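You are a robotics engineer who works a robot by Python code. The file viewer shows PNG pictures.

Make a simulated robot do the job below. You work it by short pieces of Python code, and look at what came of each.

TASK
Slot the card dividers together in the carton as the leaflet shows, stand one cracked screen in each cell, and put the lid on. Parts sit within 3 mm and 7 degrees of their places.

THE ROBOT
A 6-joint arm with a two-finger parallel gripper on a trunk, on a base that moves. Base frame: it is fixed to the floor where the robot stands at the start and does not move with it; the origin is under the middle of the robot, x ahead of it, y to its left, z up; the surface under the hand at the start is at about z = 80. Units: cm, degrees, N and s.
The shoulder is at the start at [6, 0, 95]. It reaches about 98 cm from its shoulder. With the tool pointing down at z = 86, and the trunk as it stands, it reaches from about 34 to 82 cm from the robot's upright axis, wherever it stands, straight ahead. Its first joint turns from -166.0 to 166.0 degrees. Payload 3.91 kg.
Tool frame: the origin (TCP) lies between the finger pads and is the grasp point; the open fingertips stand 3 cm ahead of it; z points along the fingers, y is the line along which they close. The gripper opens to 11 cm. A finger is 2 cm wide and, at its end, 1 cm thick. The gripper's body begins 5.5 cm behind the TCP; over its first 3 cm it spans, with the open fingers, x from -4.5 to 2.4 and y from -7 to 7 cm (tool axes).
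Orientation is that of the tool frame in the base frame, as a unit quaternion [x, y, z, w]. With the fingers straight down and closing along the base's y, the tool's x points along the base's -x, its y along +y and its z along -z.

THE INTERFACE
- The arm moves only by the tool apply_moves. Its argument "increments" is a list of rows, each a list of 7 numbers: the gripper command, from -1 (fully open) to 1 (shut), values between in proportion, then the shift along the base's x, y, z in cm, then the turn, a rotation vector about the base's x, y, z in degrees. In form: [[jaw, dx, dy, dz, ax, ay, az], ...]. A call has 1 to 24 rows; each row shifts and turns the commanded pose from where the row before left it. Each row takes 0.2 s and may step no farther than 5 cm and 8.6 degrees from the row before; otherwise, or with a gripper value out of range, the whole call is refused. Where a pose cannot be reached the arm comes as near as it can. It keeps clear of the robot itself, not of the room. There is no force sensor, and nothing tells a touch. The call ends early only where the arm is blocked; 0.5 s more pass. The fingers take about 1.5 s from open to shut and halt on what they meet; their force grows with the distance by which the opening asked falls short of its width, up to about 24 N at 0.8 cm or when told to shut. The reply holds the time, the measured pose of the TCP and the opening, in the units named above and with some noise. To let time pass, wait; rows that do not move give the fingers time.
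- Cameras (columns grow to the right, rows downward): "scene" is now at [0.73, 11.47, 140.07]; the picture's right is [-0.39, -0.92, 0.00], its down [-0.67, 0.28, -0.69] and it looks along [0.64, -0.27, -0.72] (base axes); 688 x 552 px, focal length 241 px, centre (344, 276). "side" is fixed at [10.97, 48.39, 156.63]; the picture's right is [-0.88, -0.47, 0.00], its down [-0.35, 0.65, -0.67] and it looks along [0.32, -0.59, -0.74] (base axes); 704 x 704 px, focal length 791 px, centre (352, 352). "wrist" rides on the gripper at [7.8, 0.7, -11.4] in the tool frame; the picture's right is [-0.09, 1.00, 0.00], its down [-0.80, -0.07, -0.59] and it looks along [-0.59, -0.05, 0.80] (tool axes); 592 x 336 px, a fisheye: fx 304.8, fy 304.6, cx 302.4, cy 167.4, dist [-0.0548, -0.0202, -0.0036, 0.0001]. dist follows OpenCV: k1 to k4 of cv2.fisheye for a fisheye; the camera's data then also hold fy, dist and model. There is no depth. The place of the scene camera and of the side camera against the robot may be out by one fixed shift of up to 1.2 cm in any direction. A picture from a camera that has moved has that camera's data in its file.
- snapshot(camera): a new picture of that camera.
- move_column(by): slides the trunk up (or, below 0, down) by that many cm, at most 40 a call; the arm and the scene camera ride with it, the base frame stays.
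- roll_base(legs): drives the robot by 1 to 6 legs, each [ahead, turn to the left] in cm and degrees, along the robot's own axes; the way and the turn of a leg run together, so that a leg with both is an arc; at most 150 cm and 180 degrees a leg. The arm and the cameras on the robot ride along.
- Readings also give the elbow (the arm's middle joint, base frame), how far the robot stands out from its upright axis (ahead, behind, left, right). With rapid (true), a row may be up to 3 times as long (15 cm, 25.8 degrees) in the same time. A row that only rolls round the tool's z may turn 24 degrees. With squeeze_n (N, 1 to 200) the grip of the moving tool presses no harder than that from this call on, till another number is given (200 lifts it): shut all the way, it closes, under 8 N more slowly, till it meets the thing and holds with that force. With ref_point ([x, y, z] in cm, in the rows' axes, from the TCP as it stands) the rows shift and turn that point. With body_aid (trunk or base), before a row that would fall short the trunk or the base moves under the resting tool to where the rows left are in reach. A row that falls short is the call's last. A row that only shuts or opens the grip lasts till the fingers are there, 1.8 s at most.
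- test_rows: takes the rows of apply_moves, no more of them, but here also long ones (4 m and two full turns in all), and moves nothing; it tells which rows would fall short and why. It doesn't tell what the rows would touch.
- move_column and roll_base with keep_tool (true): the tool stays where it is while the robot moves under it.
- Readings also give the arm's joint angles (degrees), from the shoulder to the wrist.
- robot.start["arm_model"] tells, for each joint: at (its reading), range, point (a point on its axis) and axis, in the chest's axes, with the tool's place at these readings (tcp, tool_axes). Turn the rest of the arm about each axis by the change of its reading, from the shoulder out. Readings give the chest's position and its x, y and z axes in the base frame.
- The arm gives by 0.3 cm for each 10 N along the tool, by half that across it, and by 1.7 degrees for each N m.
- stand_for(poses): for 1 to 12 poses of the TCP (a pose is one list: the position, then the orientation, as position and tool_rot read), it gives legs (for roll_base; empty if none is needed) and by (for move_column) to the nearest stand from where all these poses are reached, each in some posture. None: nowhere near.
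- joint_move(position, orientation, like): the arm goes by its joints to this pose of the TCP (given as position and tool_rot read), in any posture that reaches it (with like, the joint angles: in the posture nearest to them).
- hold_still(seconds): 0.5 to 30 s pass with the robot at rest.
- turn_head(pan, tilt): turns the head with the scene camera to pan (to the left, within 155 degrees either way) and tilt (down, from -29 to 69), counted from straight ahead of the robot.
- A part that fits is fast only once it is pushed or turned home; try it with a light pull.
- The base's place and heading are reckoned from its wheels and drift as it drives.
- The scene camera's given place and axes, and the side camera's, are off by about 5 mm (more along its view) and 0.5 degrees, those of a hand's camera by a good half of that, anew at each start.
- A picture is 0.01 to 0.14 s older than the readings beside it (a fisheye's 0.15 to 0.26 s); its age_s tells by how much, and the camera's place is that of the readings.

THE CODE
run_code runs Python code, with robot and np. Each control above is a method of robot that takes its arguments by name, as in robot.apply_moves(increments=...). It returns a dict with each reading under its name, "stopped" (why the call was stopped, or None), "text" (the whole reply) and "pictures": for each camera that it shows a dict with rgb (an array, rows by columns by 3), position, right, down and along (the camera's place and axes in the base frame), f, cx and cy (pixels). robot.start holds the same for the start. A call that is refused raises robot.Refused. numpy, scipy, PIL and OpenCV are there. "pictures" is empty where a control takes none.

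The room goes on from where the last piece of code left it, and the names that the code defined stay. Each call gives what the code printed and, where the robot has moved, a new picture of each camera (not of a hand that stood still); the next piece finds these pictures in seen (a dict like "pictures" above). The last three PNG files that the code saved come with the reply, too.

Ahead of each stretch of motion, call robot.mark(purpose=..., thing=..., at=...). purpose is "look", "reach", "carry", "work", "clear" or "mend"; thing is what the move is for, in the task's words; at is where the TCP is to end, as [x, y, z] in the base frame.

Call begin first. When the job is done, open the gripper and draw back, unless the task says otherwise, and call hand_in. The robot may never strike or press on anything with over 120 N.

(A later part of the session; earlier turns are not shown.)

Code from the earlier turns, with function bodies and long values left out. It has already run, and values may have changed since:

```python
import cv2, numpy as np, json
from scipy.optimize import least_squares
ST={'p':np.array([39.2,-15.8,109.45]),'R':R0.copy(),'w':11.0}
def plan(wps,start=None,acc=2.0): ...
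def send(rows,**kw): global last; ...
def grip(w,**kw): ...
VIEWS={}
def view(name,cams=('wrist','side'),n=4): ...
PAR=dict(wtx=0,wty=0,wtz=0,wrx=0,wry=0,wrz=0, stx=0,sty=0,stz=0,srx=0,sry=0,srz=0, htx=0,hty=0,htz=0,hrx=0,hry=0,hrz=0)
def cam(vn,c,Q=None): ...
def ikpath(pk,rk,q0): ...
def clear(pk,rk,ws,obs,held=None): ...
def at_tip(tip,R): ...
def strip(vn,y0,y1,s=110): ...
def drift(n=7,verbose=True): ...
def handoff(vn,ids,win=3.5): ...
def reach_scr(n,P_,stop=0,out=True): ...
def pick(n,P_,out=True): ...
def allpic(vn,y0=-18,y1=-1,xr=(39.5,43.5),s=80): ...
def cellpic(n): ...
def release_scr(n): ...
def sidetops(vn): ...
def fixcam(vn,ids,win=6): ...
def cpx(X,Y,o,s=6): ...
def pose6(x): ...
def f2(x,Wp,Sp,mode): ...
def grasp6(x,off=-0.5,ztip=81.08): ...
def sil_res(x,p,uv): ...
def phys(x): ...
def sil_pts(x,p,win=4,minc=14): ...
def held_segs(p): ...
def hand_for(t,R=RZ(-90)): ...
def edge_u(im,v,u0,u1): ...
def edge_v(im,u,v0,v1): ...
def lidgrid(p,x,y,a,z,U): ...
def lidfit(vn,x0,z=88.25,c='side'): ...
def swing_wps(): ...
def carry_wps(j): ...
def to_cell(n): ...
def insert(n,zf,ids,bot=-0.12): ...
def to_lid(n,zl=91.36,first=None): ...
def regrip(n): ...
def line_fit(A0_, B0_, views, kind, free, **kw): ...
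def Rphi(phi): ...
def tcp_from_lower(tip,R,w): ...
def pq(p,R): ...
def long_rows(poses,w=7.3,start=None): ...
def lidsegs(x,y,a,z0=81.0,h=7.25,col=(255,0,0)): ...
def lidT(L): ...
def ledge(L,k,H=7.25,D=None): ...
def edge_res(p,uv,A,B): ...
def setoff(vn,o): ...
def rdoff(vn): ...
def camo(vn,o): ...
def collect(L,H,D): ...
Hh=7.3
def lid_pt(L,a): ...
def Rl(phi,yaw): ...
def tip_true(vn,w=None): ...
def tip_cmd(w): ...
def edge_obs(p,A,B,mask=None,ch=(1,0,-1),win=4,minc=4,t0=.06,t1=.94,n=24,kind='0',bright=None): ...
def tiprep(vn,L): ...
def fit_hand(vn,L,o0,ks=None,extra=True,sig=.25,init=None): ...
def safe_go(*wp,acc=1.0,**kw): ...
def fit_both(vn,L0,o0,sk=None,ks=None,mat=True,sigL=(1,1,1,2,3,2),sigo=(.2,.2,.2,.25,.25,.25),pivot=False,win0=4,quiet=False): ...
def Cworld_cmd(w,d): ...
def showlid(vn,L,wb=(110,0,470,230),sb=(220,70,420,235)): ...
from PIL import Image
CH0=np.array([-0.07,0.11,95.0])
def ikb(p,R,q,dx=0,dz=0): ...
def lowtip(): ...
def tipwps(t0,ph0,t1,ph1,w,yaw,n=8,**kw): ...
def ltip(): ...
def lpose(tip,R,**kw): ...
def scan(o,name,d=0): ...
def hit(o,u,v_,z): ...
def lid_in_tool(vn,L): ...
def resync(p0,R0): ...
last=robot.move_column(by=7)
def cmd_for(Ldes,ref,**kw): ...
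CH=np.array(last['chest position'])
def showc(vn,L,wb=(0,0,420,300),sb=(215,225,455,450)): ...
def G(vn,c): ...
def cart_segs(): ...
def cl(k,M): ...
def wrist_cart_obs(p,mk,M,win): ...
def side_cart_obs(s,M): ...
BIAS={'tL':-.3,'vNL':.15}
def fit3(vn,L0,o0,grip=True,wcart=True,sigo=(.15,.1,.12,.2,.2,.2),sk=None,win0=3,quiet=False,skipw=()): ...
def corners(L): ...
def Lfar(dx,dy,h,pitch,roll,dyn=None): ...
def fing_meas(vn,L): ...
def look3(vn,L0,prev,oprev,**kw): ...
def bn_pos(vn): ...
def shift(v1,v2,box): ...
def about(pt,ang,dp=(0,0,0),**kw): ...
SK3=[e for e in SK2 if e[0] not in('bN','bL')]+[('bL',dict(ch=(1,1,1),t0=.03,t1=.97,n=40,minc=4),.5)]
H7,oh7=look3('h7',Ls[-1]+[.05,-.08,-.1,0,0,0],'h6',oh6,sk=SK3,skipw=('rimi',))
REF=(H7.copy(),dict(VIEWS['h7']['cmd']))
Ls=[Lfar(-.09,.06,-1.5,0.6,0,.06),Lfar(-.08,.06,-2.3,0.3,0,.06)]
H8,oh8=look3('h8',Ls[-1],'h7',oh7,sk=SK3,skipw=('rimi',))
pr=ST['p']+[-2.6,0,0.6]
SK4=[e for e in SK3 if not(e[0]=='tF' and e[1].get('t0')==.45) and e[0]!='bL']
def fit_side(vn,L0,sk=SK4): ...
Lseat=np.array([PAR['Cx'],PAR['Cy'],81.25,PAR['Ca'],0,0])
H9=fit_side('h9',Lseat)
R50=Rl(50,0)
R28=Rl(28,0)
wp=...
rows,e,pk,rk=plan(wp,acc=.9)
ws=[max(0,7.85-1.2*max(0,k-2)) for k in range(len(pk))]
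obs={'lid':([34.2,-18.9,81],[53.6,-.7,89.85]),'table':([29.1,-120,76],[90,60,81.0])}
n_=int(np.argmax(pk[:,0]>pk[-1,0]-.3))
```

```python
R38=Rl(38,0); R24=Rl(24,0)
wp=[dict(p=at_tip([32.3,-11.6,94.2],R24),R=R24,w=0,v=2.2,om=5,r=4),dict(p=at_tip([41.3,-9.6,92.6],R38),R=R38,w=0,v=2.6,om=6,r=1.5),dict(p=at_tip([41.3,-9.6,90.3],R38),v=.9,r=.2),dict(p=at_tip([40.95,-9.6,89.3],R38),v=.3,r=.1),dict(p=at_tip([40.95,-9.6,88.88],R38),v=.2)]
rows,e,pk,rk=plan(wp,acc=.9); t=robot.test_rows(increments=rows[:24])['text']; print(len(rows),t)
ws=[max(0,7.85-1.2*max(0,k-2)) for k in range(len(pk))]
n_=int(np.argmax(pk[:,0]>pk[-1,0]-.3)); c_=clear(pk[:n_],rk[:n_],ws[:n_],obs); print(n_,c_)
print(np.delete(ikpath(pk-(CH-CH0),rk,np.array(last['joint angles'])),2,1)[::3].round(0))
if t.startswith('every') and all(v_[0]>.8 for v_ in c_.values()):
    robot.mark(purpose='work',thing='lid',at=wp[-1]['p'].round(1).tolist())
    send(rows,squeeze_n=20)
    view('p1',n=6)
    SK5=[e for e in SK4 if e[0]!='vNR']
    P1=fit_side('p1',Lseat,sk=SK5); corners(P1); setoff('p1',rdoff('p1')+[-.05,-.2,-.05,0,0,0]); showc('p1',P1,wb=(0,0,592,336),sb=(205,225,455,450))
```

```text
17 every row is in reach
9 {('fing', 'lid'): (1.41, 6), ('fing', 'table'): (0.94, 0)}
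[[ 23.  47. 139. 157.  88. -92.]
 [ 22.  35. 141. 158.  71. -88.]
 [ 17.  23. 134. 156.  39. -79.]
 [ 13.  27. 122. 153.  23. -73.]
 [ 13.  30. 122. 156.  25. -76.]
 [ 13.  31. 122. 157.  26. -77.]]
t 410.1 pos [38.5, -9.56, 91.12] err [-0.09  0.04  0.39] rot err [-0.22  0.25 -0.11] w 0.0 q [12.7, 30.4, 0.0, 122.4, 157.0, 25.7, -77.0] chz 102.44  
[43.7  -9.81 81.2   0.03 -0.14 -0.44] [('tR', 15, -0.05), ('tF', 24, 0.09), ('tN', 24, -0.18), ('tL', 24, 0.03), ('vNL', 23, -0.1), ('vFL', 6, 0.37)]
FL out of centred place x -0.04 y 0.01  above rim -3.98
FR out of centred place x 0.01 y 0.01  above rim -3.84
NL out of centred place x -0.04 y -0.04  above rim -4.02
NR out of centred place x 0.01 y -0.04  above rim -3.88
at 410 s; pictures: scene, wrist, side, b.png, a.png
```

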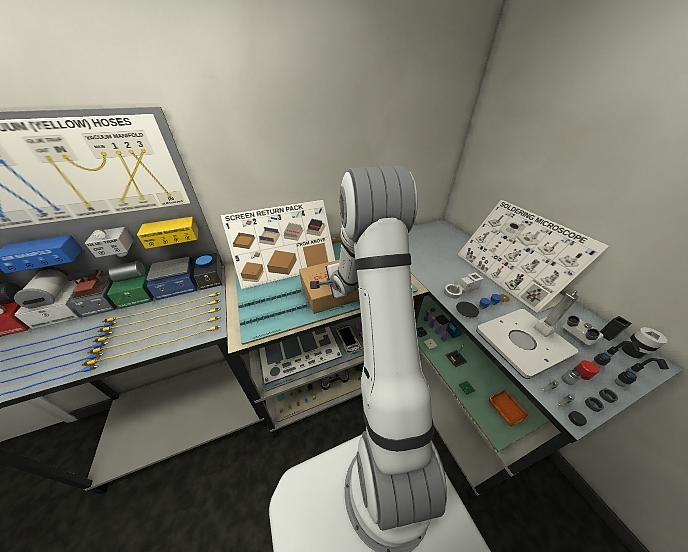

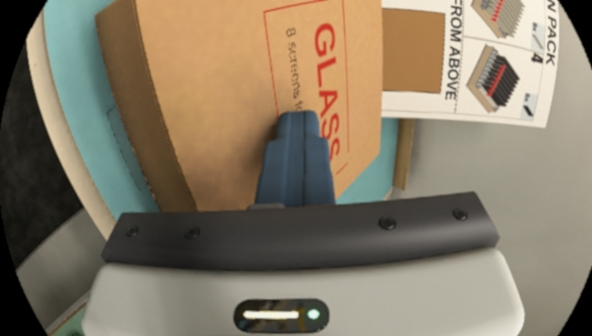

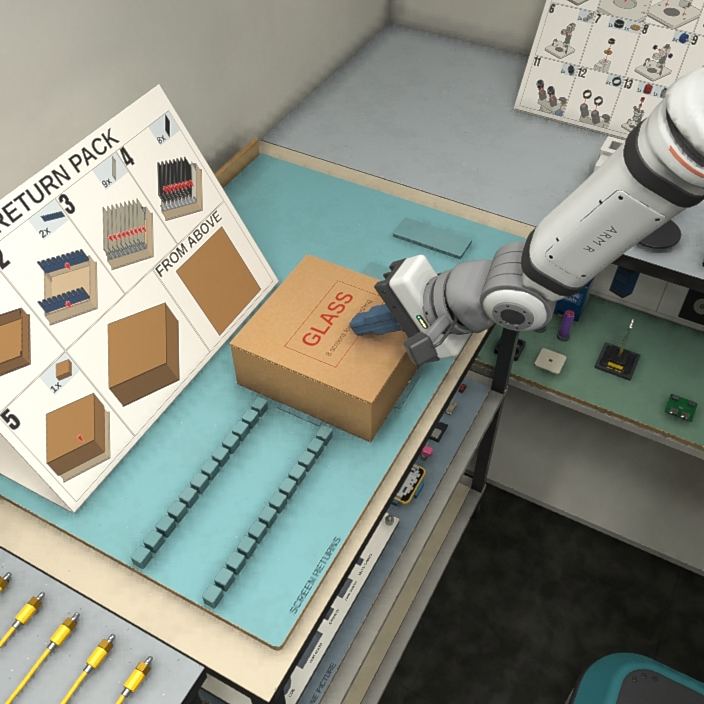

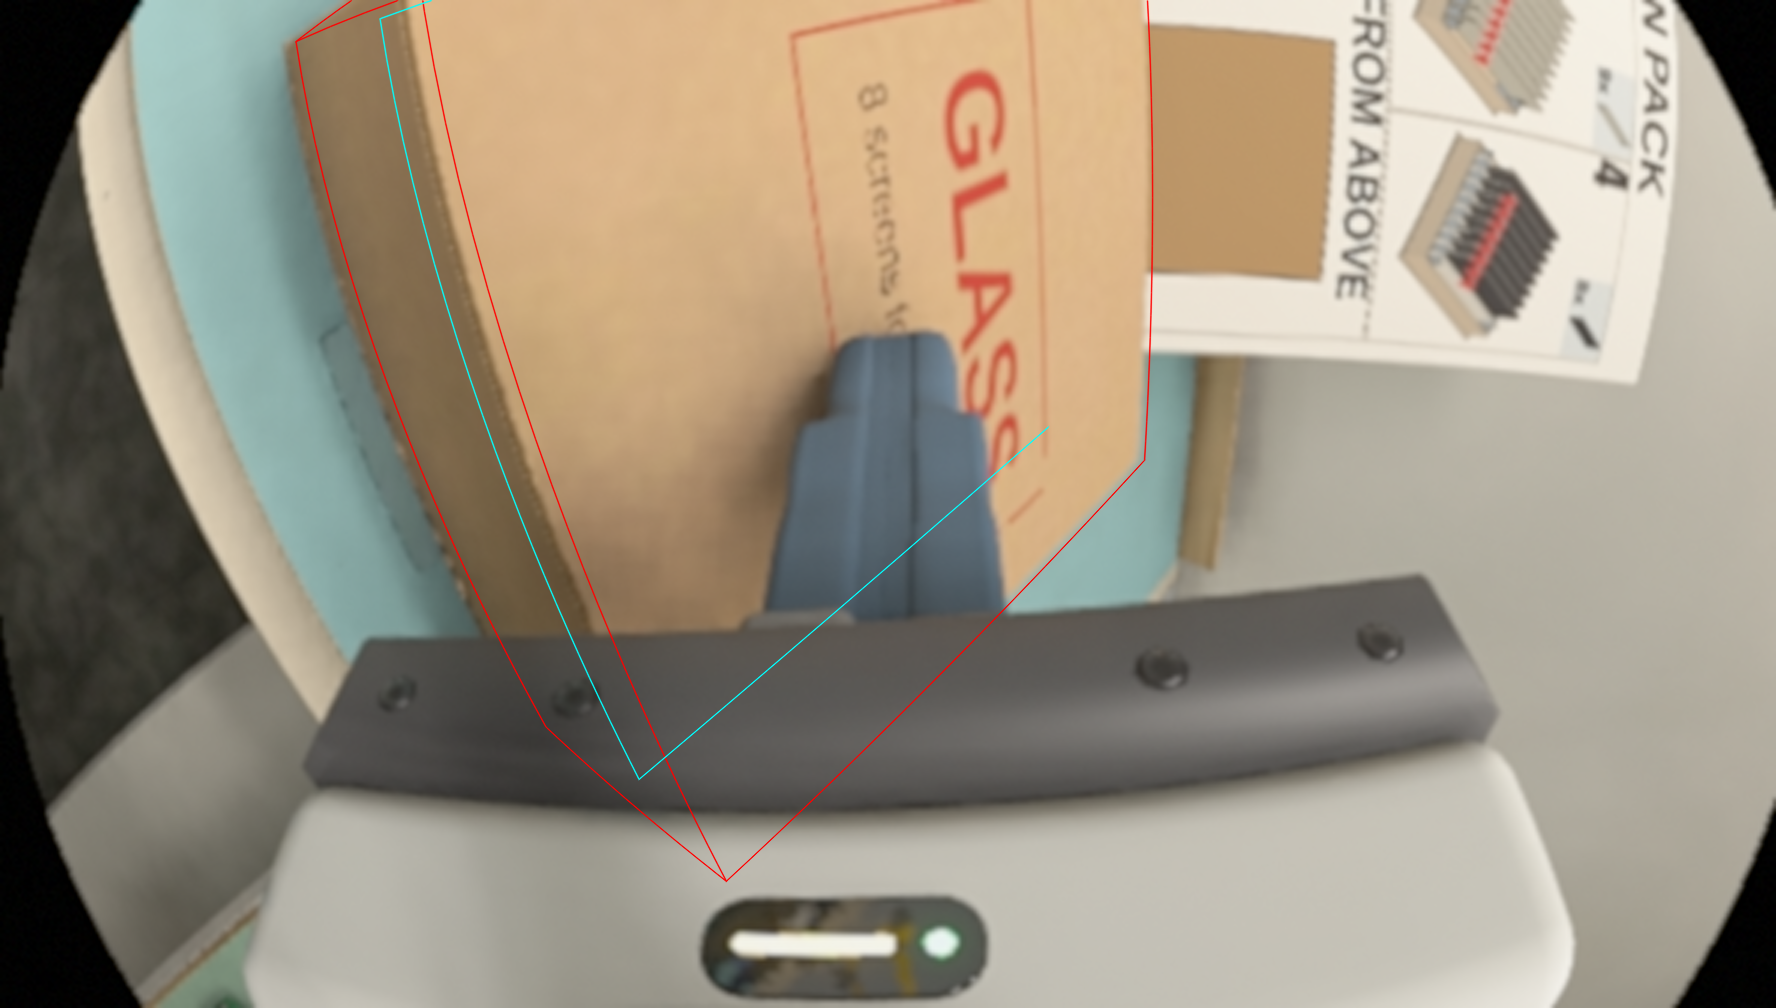

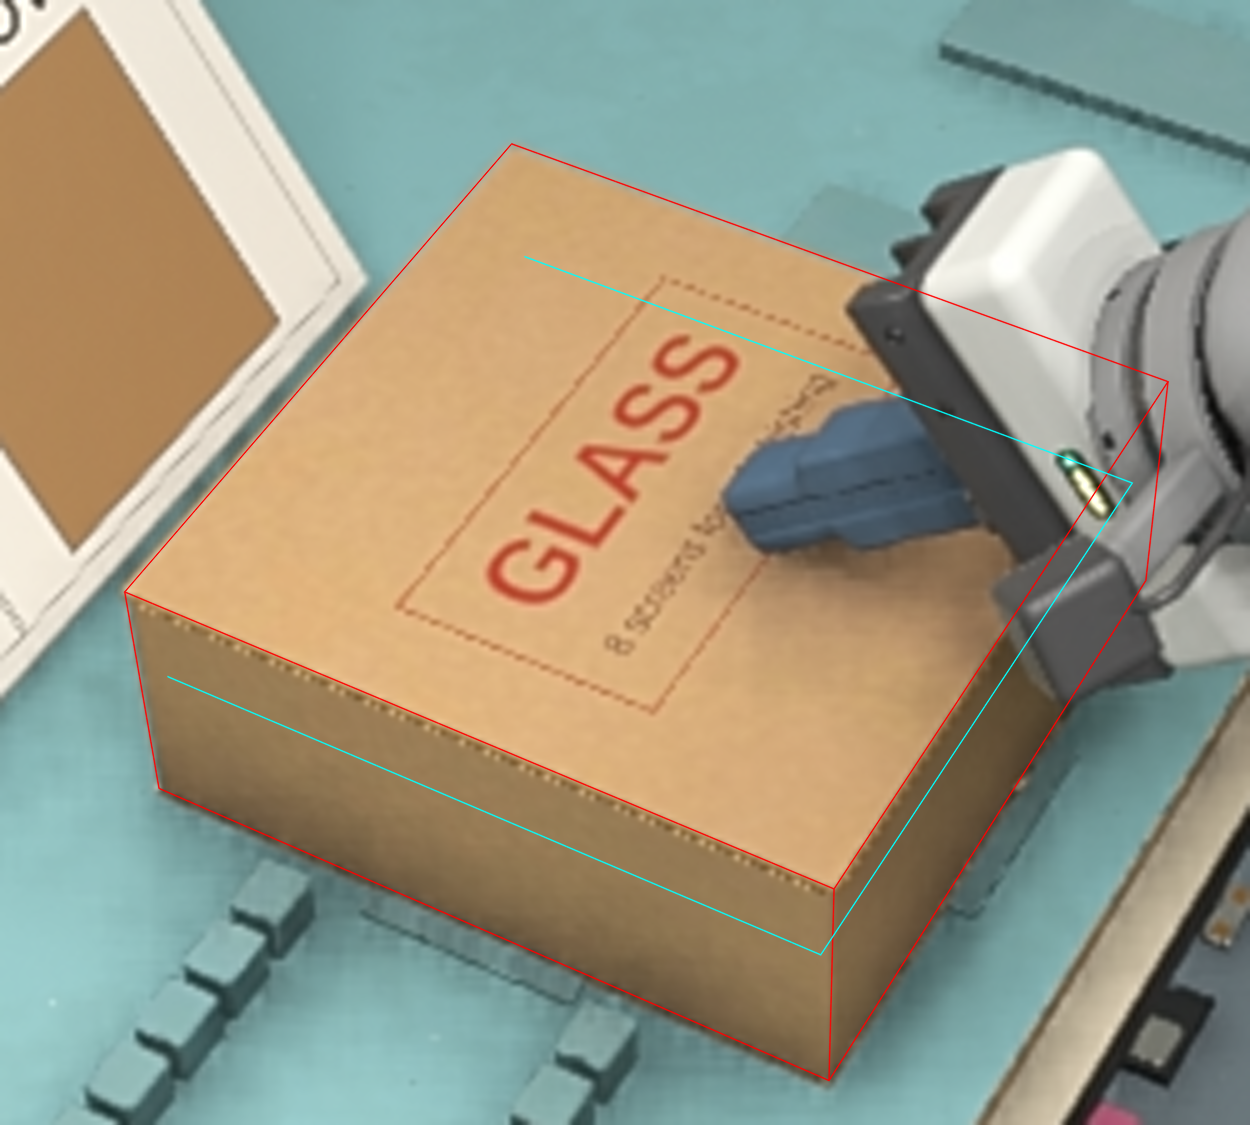

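```python
w1=dict(p=ST['p']+[0,0,-.3],v=.2); robot.mark(purpose='work',thing='lid',at=w1['p'].round(1).tolist())
safe_go(w1,acc=.5)
view('p2',n=4); P2=fit_side('p2',Lseat,sk=SK5)
R34=Rl(34,0)
wp=[dict(p=ST['p']+[-.6,0,3.5],v=2.5,r=2),dict(p=at_tip([35.5,-9.6,102.5],R34),R=R34,w=11,v=3.2)]
rows,e,pk,rk=plan(wp,acc=1.2); t=robot.test_rows(increments=rows[:24])['text']; print(len(rows),t,[round(r[0],1) for r in rows],(pk[:,2]-pk[0,2]).round(1))
if t.startswith('every'):
    robot.mark(purpose='clear',thing='lid',at=wp[-1]['p'].round(1).tolist())
    send(rows+[[-1,0,0,0,0,0,0]],squeeze_n=200)
    view('p3',cams=('wrist','side','scene'),n=6); P3=fit_side('p3',Lseat); corners(P3); setoff('p3',rdoff('p3')+[-.05,-.2,-.05,0,0,0])
    a=G('p3','side')[245:450,220:450]; Image.fromarray(cv2.resize(np.clip(255*(a/255)**.75,0,255).astype(np.uint8),None,fx=5,fy=5,interpolation=cv2.INTER_CUBIC)).save('a.png')
    a=G('p3','wrist'); Image.fromarray(cv2.resize(np.clip(255*(a/255)**.7,0,255).astype(np.uint8),None,fx=2.5,fy=2.5,interpolation=cv2.INTER_CUBIC)).save('b.png')
```

```text
t 410.7 pos [38.49, -9.57, 91.07] err [-0.1   0.03  0.64] rot err [-0.22 -0.12 -0.11] w 0.0 q [12.7, 30.5, 0.0, 122.4, 157.2, 26.0, -77.3] chz 102.42  
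[43.7  -9.81 81.2   0.03 -0.16 -0.42] [('tR', 15, -0.05), ('tF', 24, 0.09), ('tN', 24, -0.16), ('tL', 24, 0.03), ('vNL', 23, -0.09), ('vFL', 6, 0.36)]
7 every row is in reach [1.0, 1.0, 1.0, -1.0, -1.0, -1.0, -1.0] [ 0.   0.8  2.8  5.5  8.4 11.1 13.  13.8]
t 412.8 pos [33.17, -9.4, 104.3] err [0.16 0.2  0.12] rot err [-0.11  0.73 -0.15] w 10.99 q [14.7, 9.4, 0.0, 129.0, 136.4, 17.3, -56.2] chz 102.49  
[43.65 -9.84 81.2   0.11 -0.27 -0.39] [('tR', 23, -0.01), ('tF', 24, 0.04), ('tN', 24, -0.16), ('tL', 24, -0.0), ('vNL', 22, 0.01), ('vNR', 10, -0.05), ('vFL', 6, 0.39)]
FL out of centred place x -0.10 y -0.01  above rim -3.95
FR out of centred place x -0.03 y -0.01  above rim -3.83
NL out of centred place x -0.10 y -0.08  above rim -4.04
NR out of centred place x -0.03 y -0.08  above rim -3.91
at 413 s; pictures: scene, wrist, side, a.png, b.png
```

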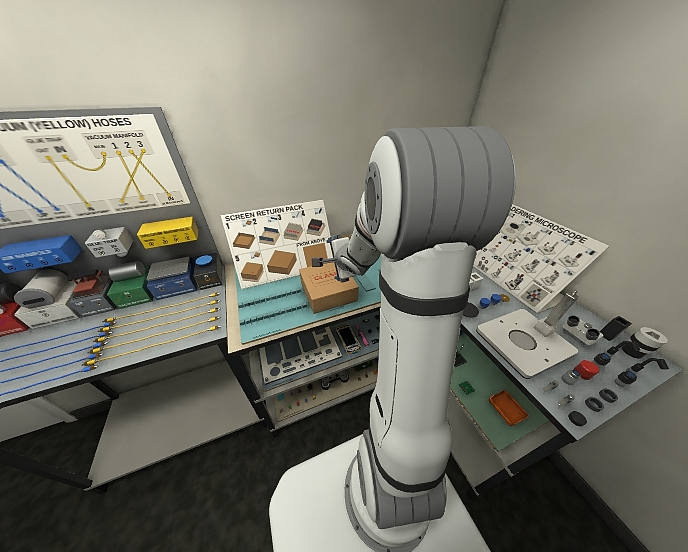

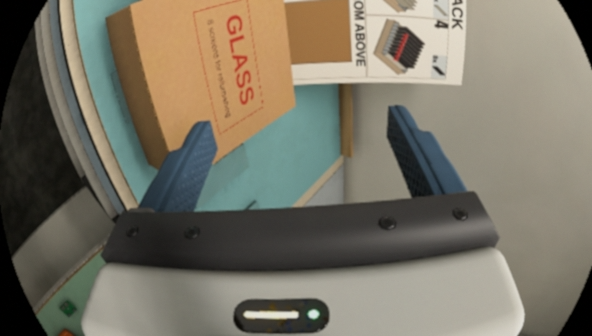

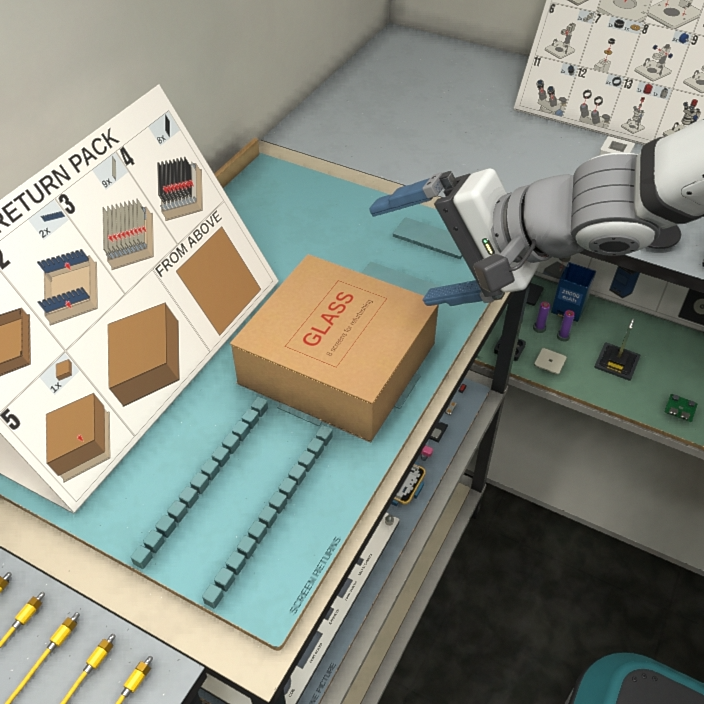

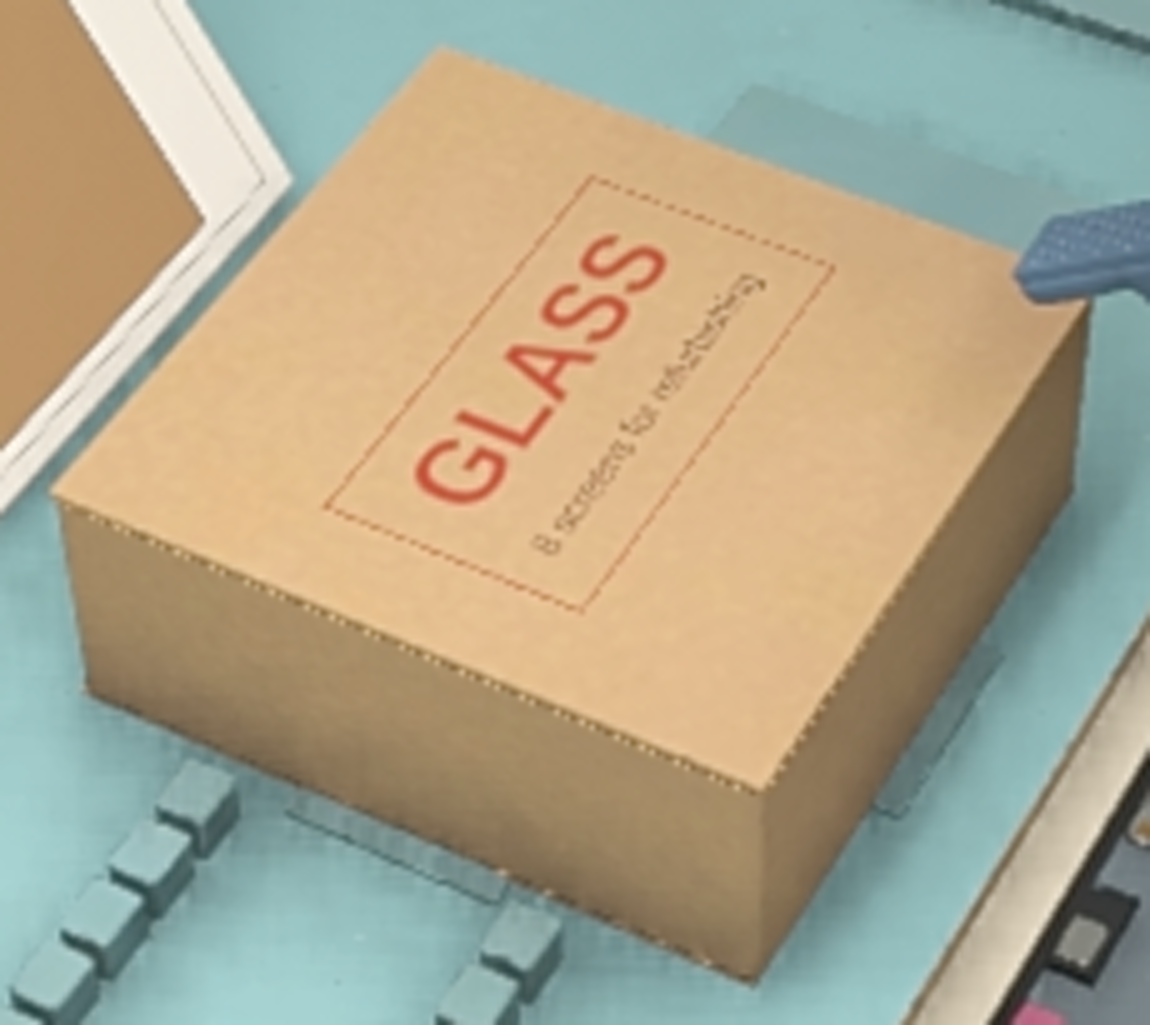

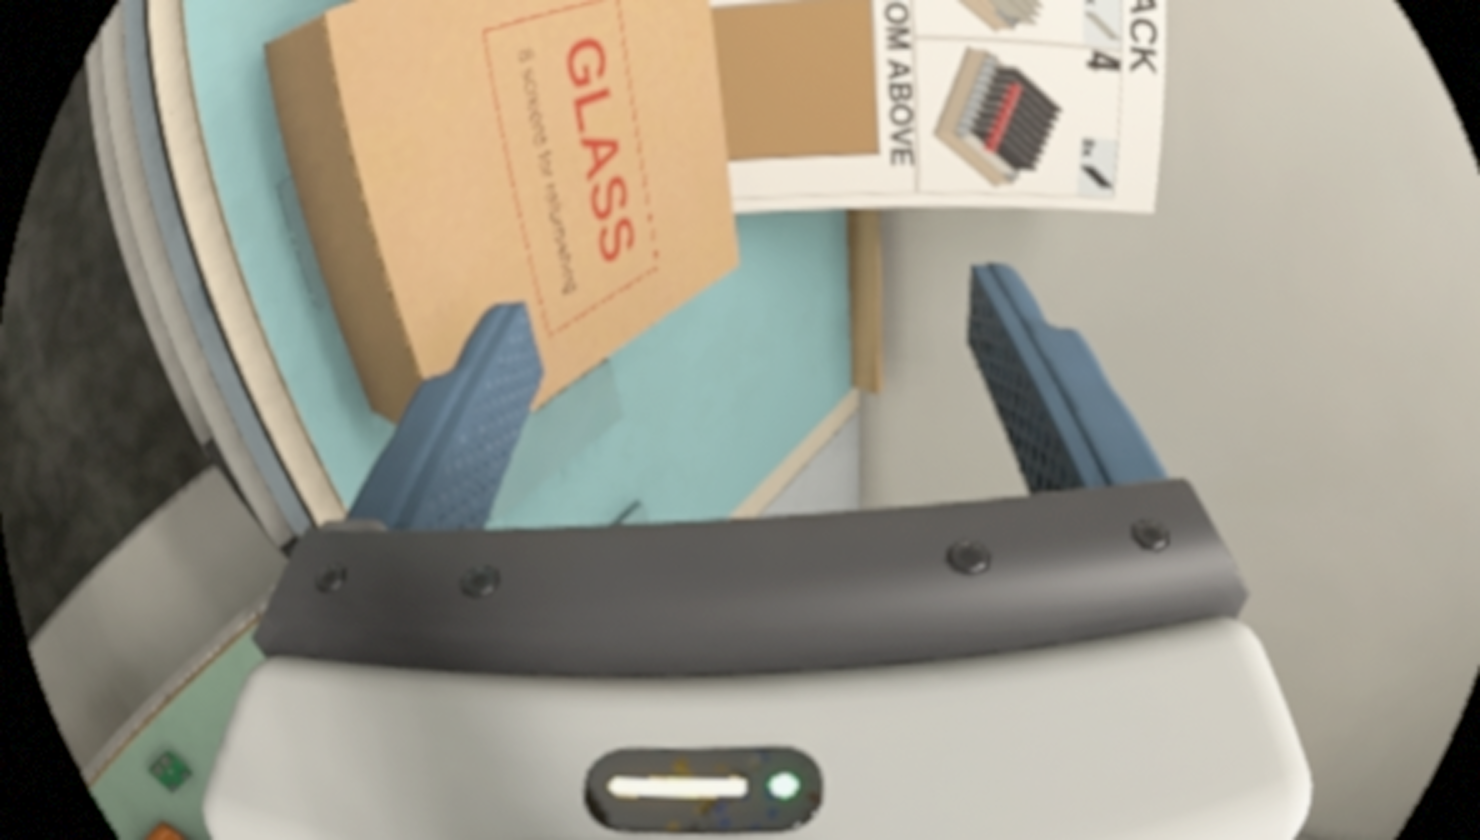

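```python
a=robot.start['pictures']['side']['rgb'].astype(np.float32); b=G('p3','side')
d=cv2.GaussianBlur(np.abs(a*b.mean()/a.mean()-b).max(2),(0,0),1)
Image.fromarray(np.hstack([a,np.clip(b,0,255),np.repeat(np.clip(d*5,0,255)[...,None],3,2)]).astype(np.uint8)).save('a.png')
s0=robot.start['pictures']['scene']['rgb']; Image.fromarray(np.hstack([s0,np.clip(G('r0','scene'),0,255).astype(np.uint8)])).save('b.png')
```

```text
at 413 s; pictures: b.png
```

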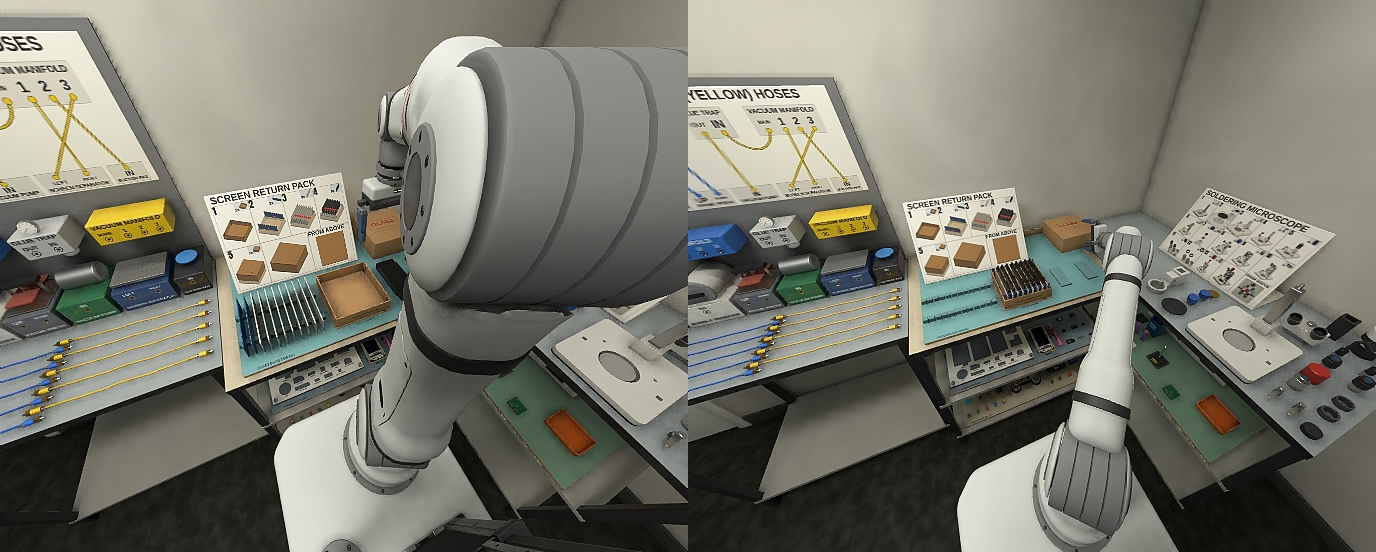

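```python
Image.fromarray(np.hstack([a,np.clip(b,0,255)]).astype(np.uint8)).save('cmp.png')
```

```text
at 413 s; pictures: cmp.png
```

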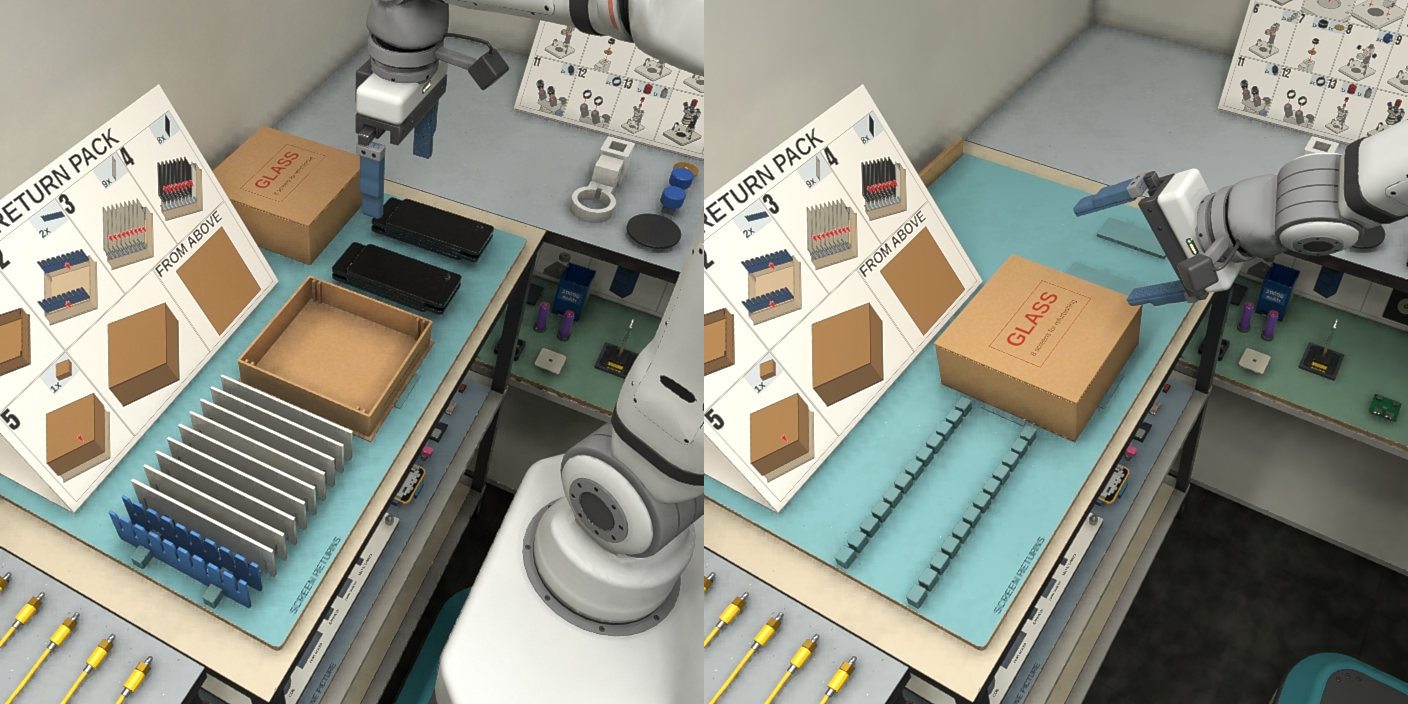

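Request:
hand_in()

```text
Handed in.
```

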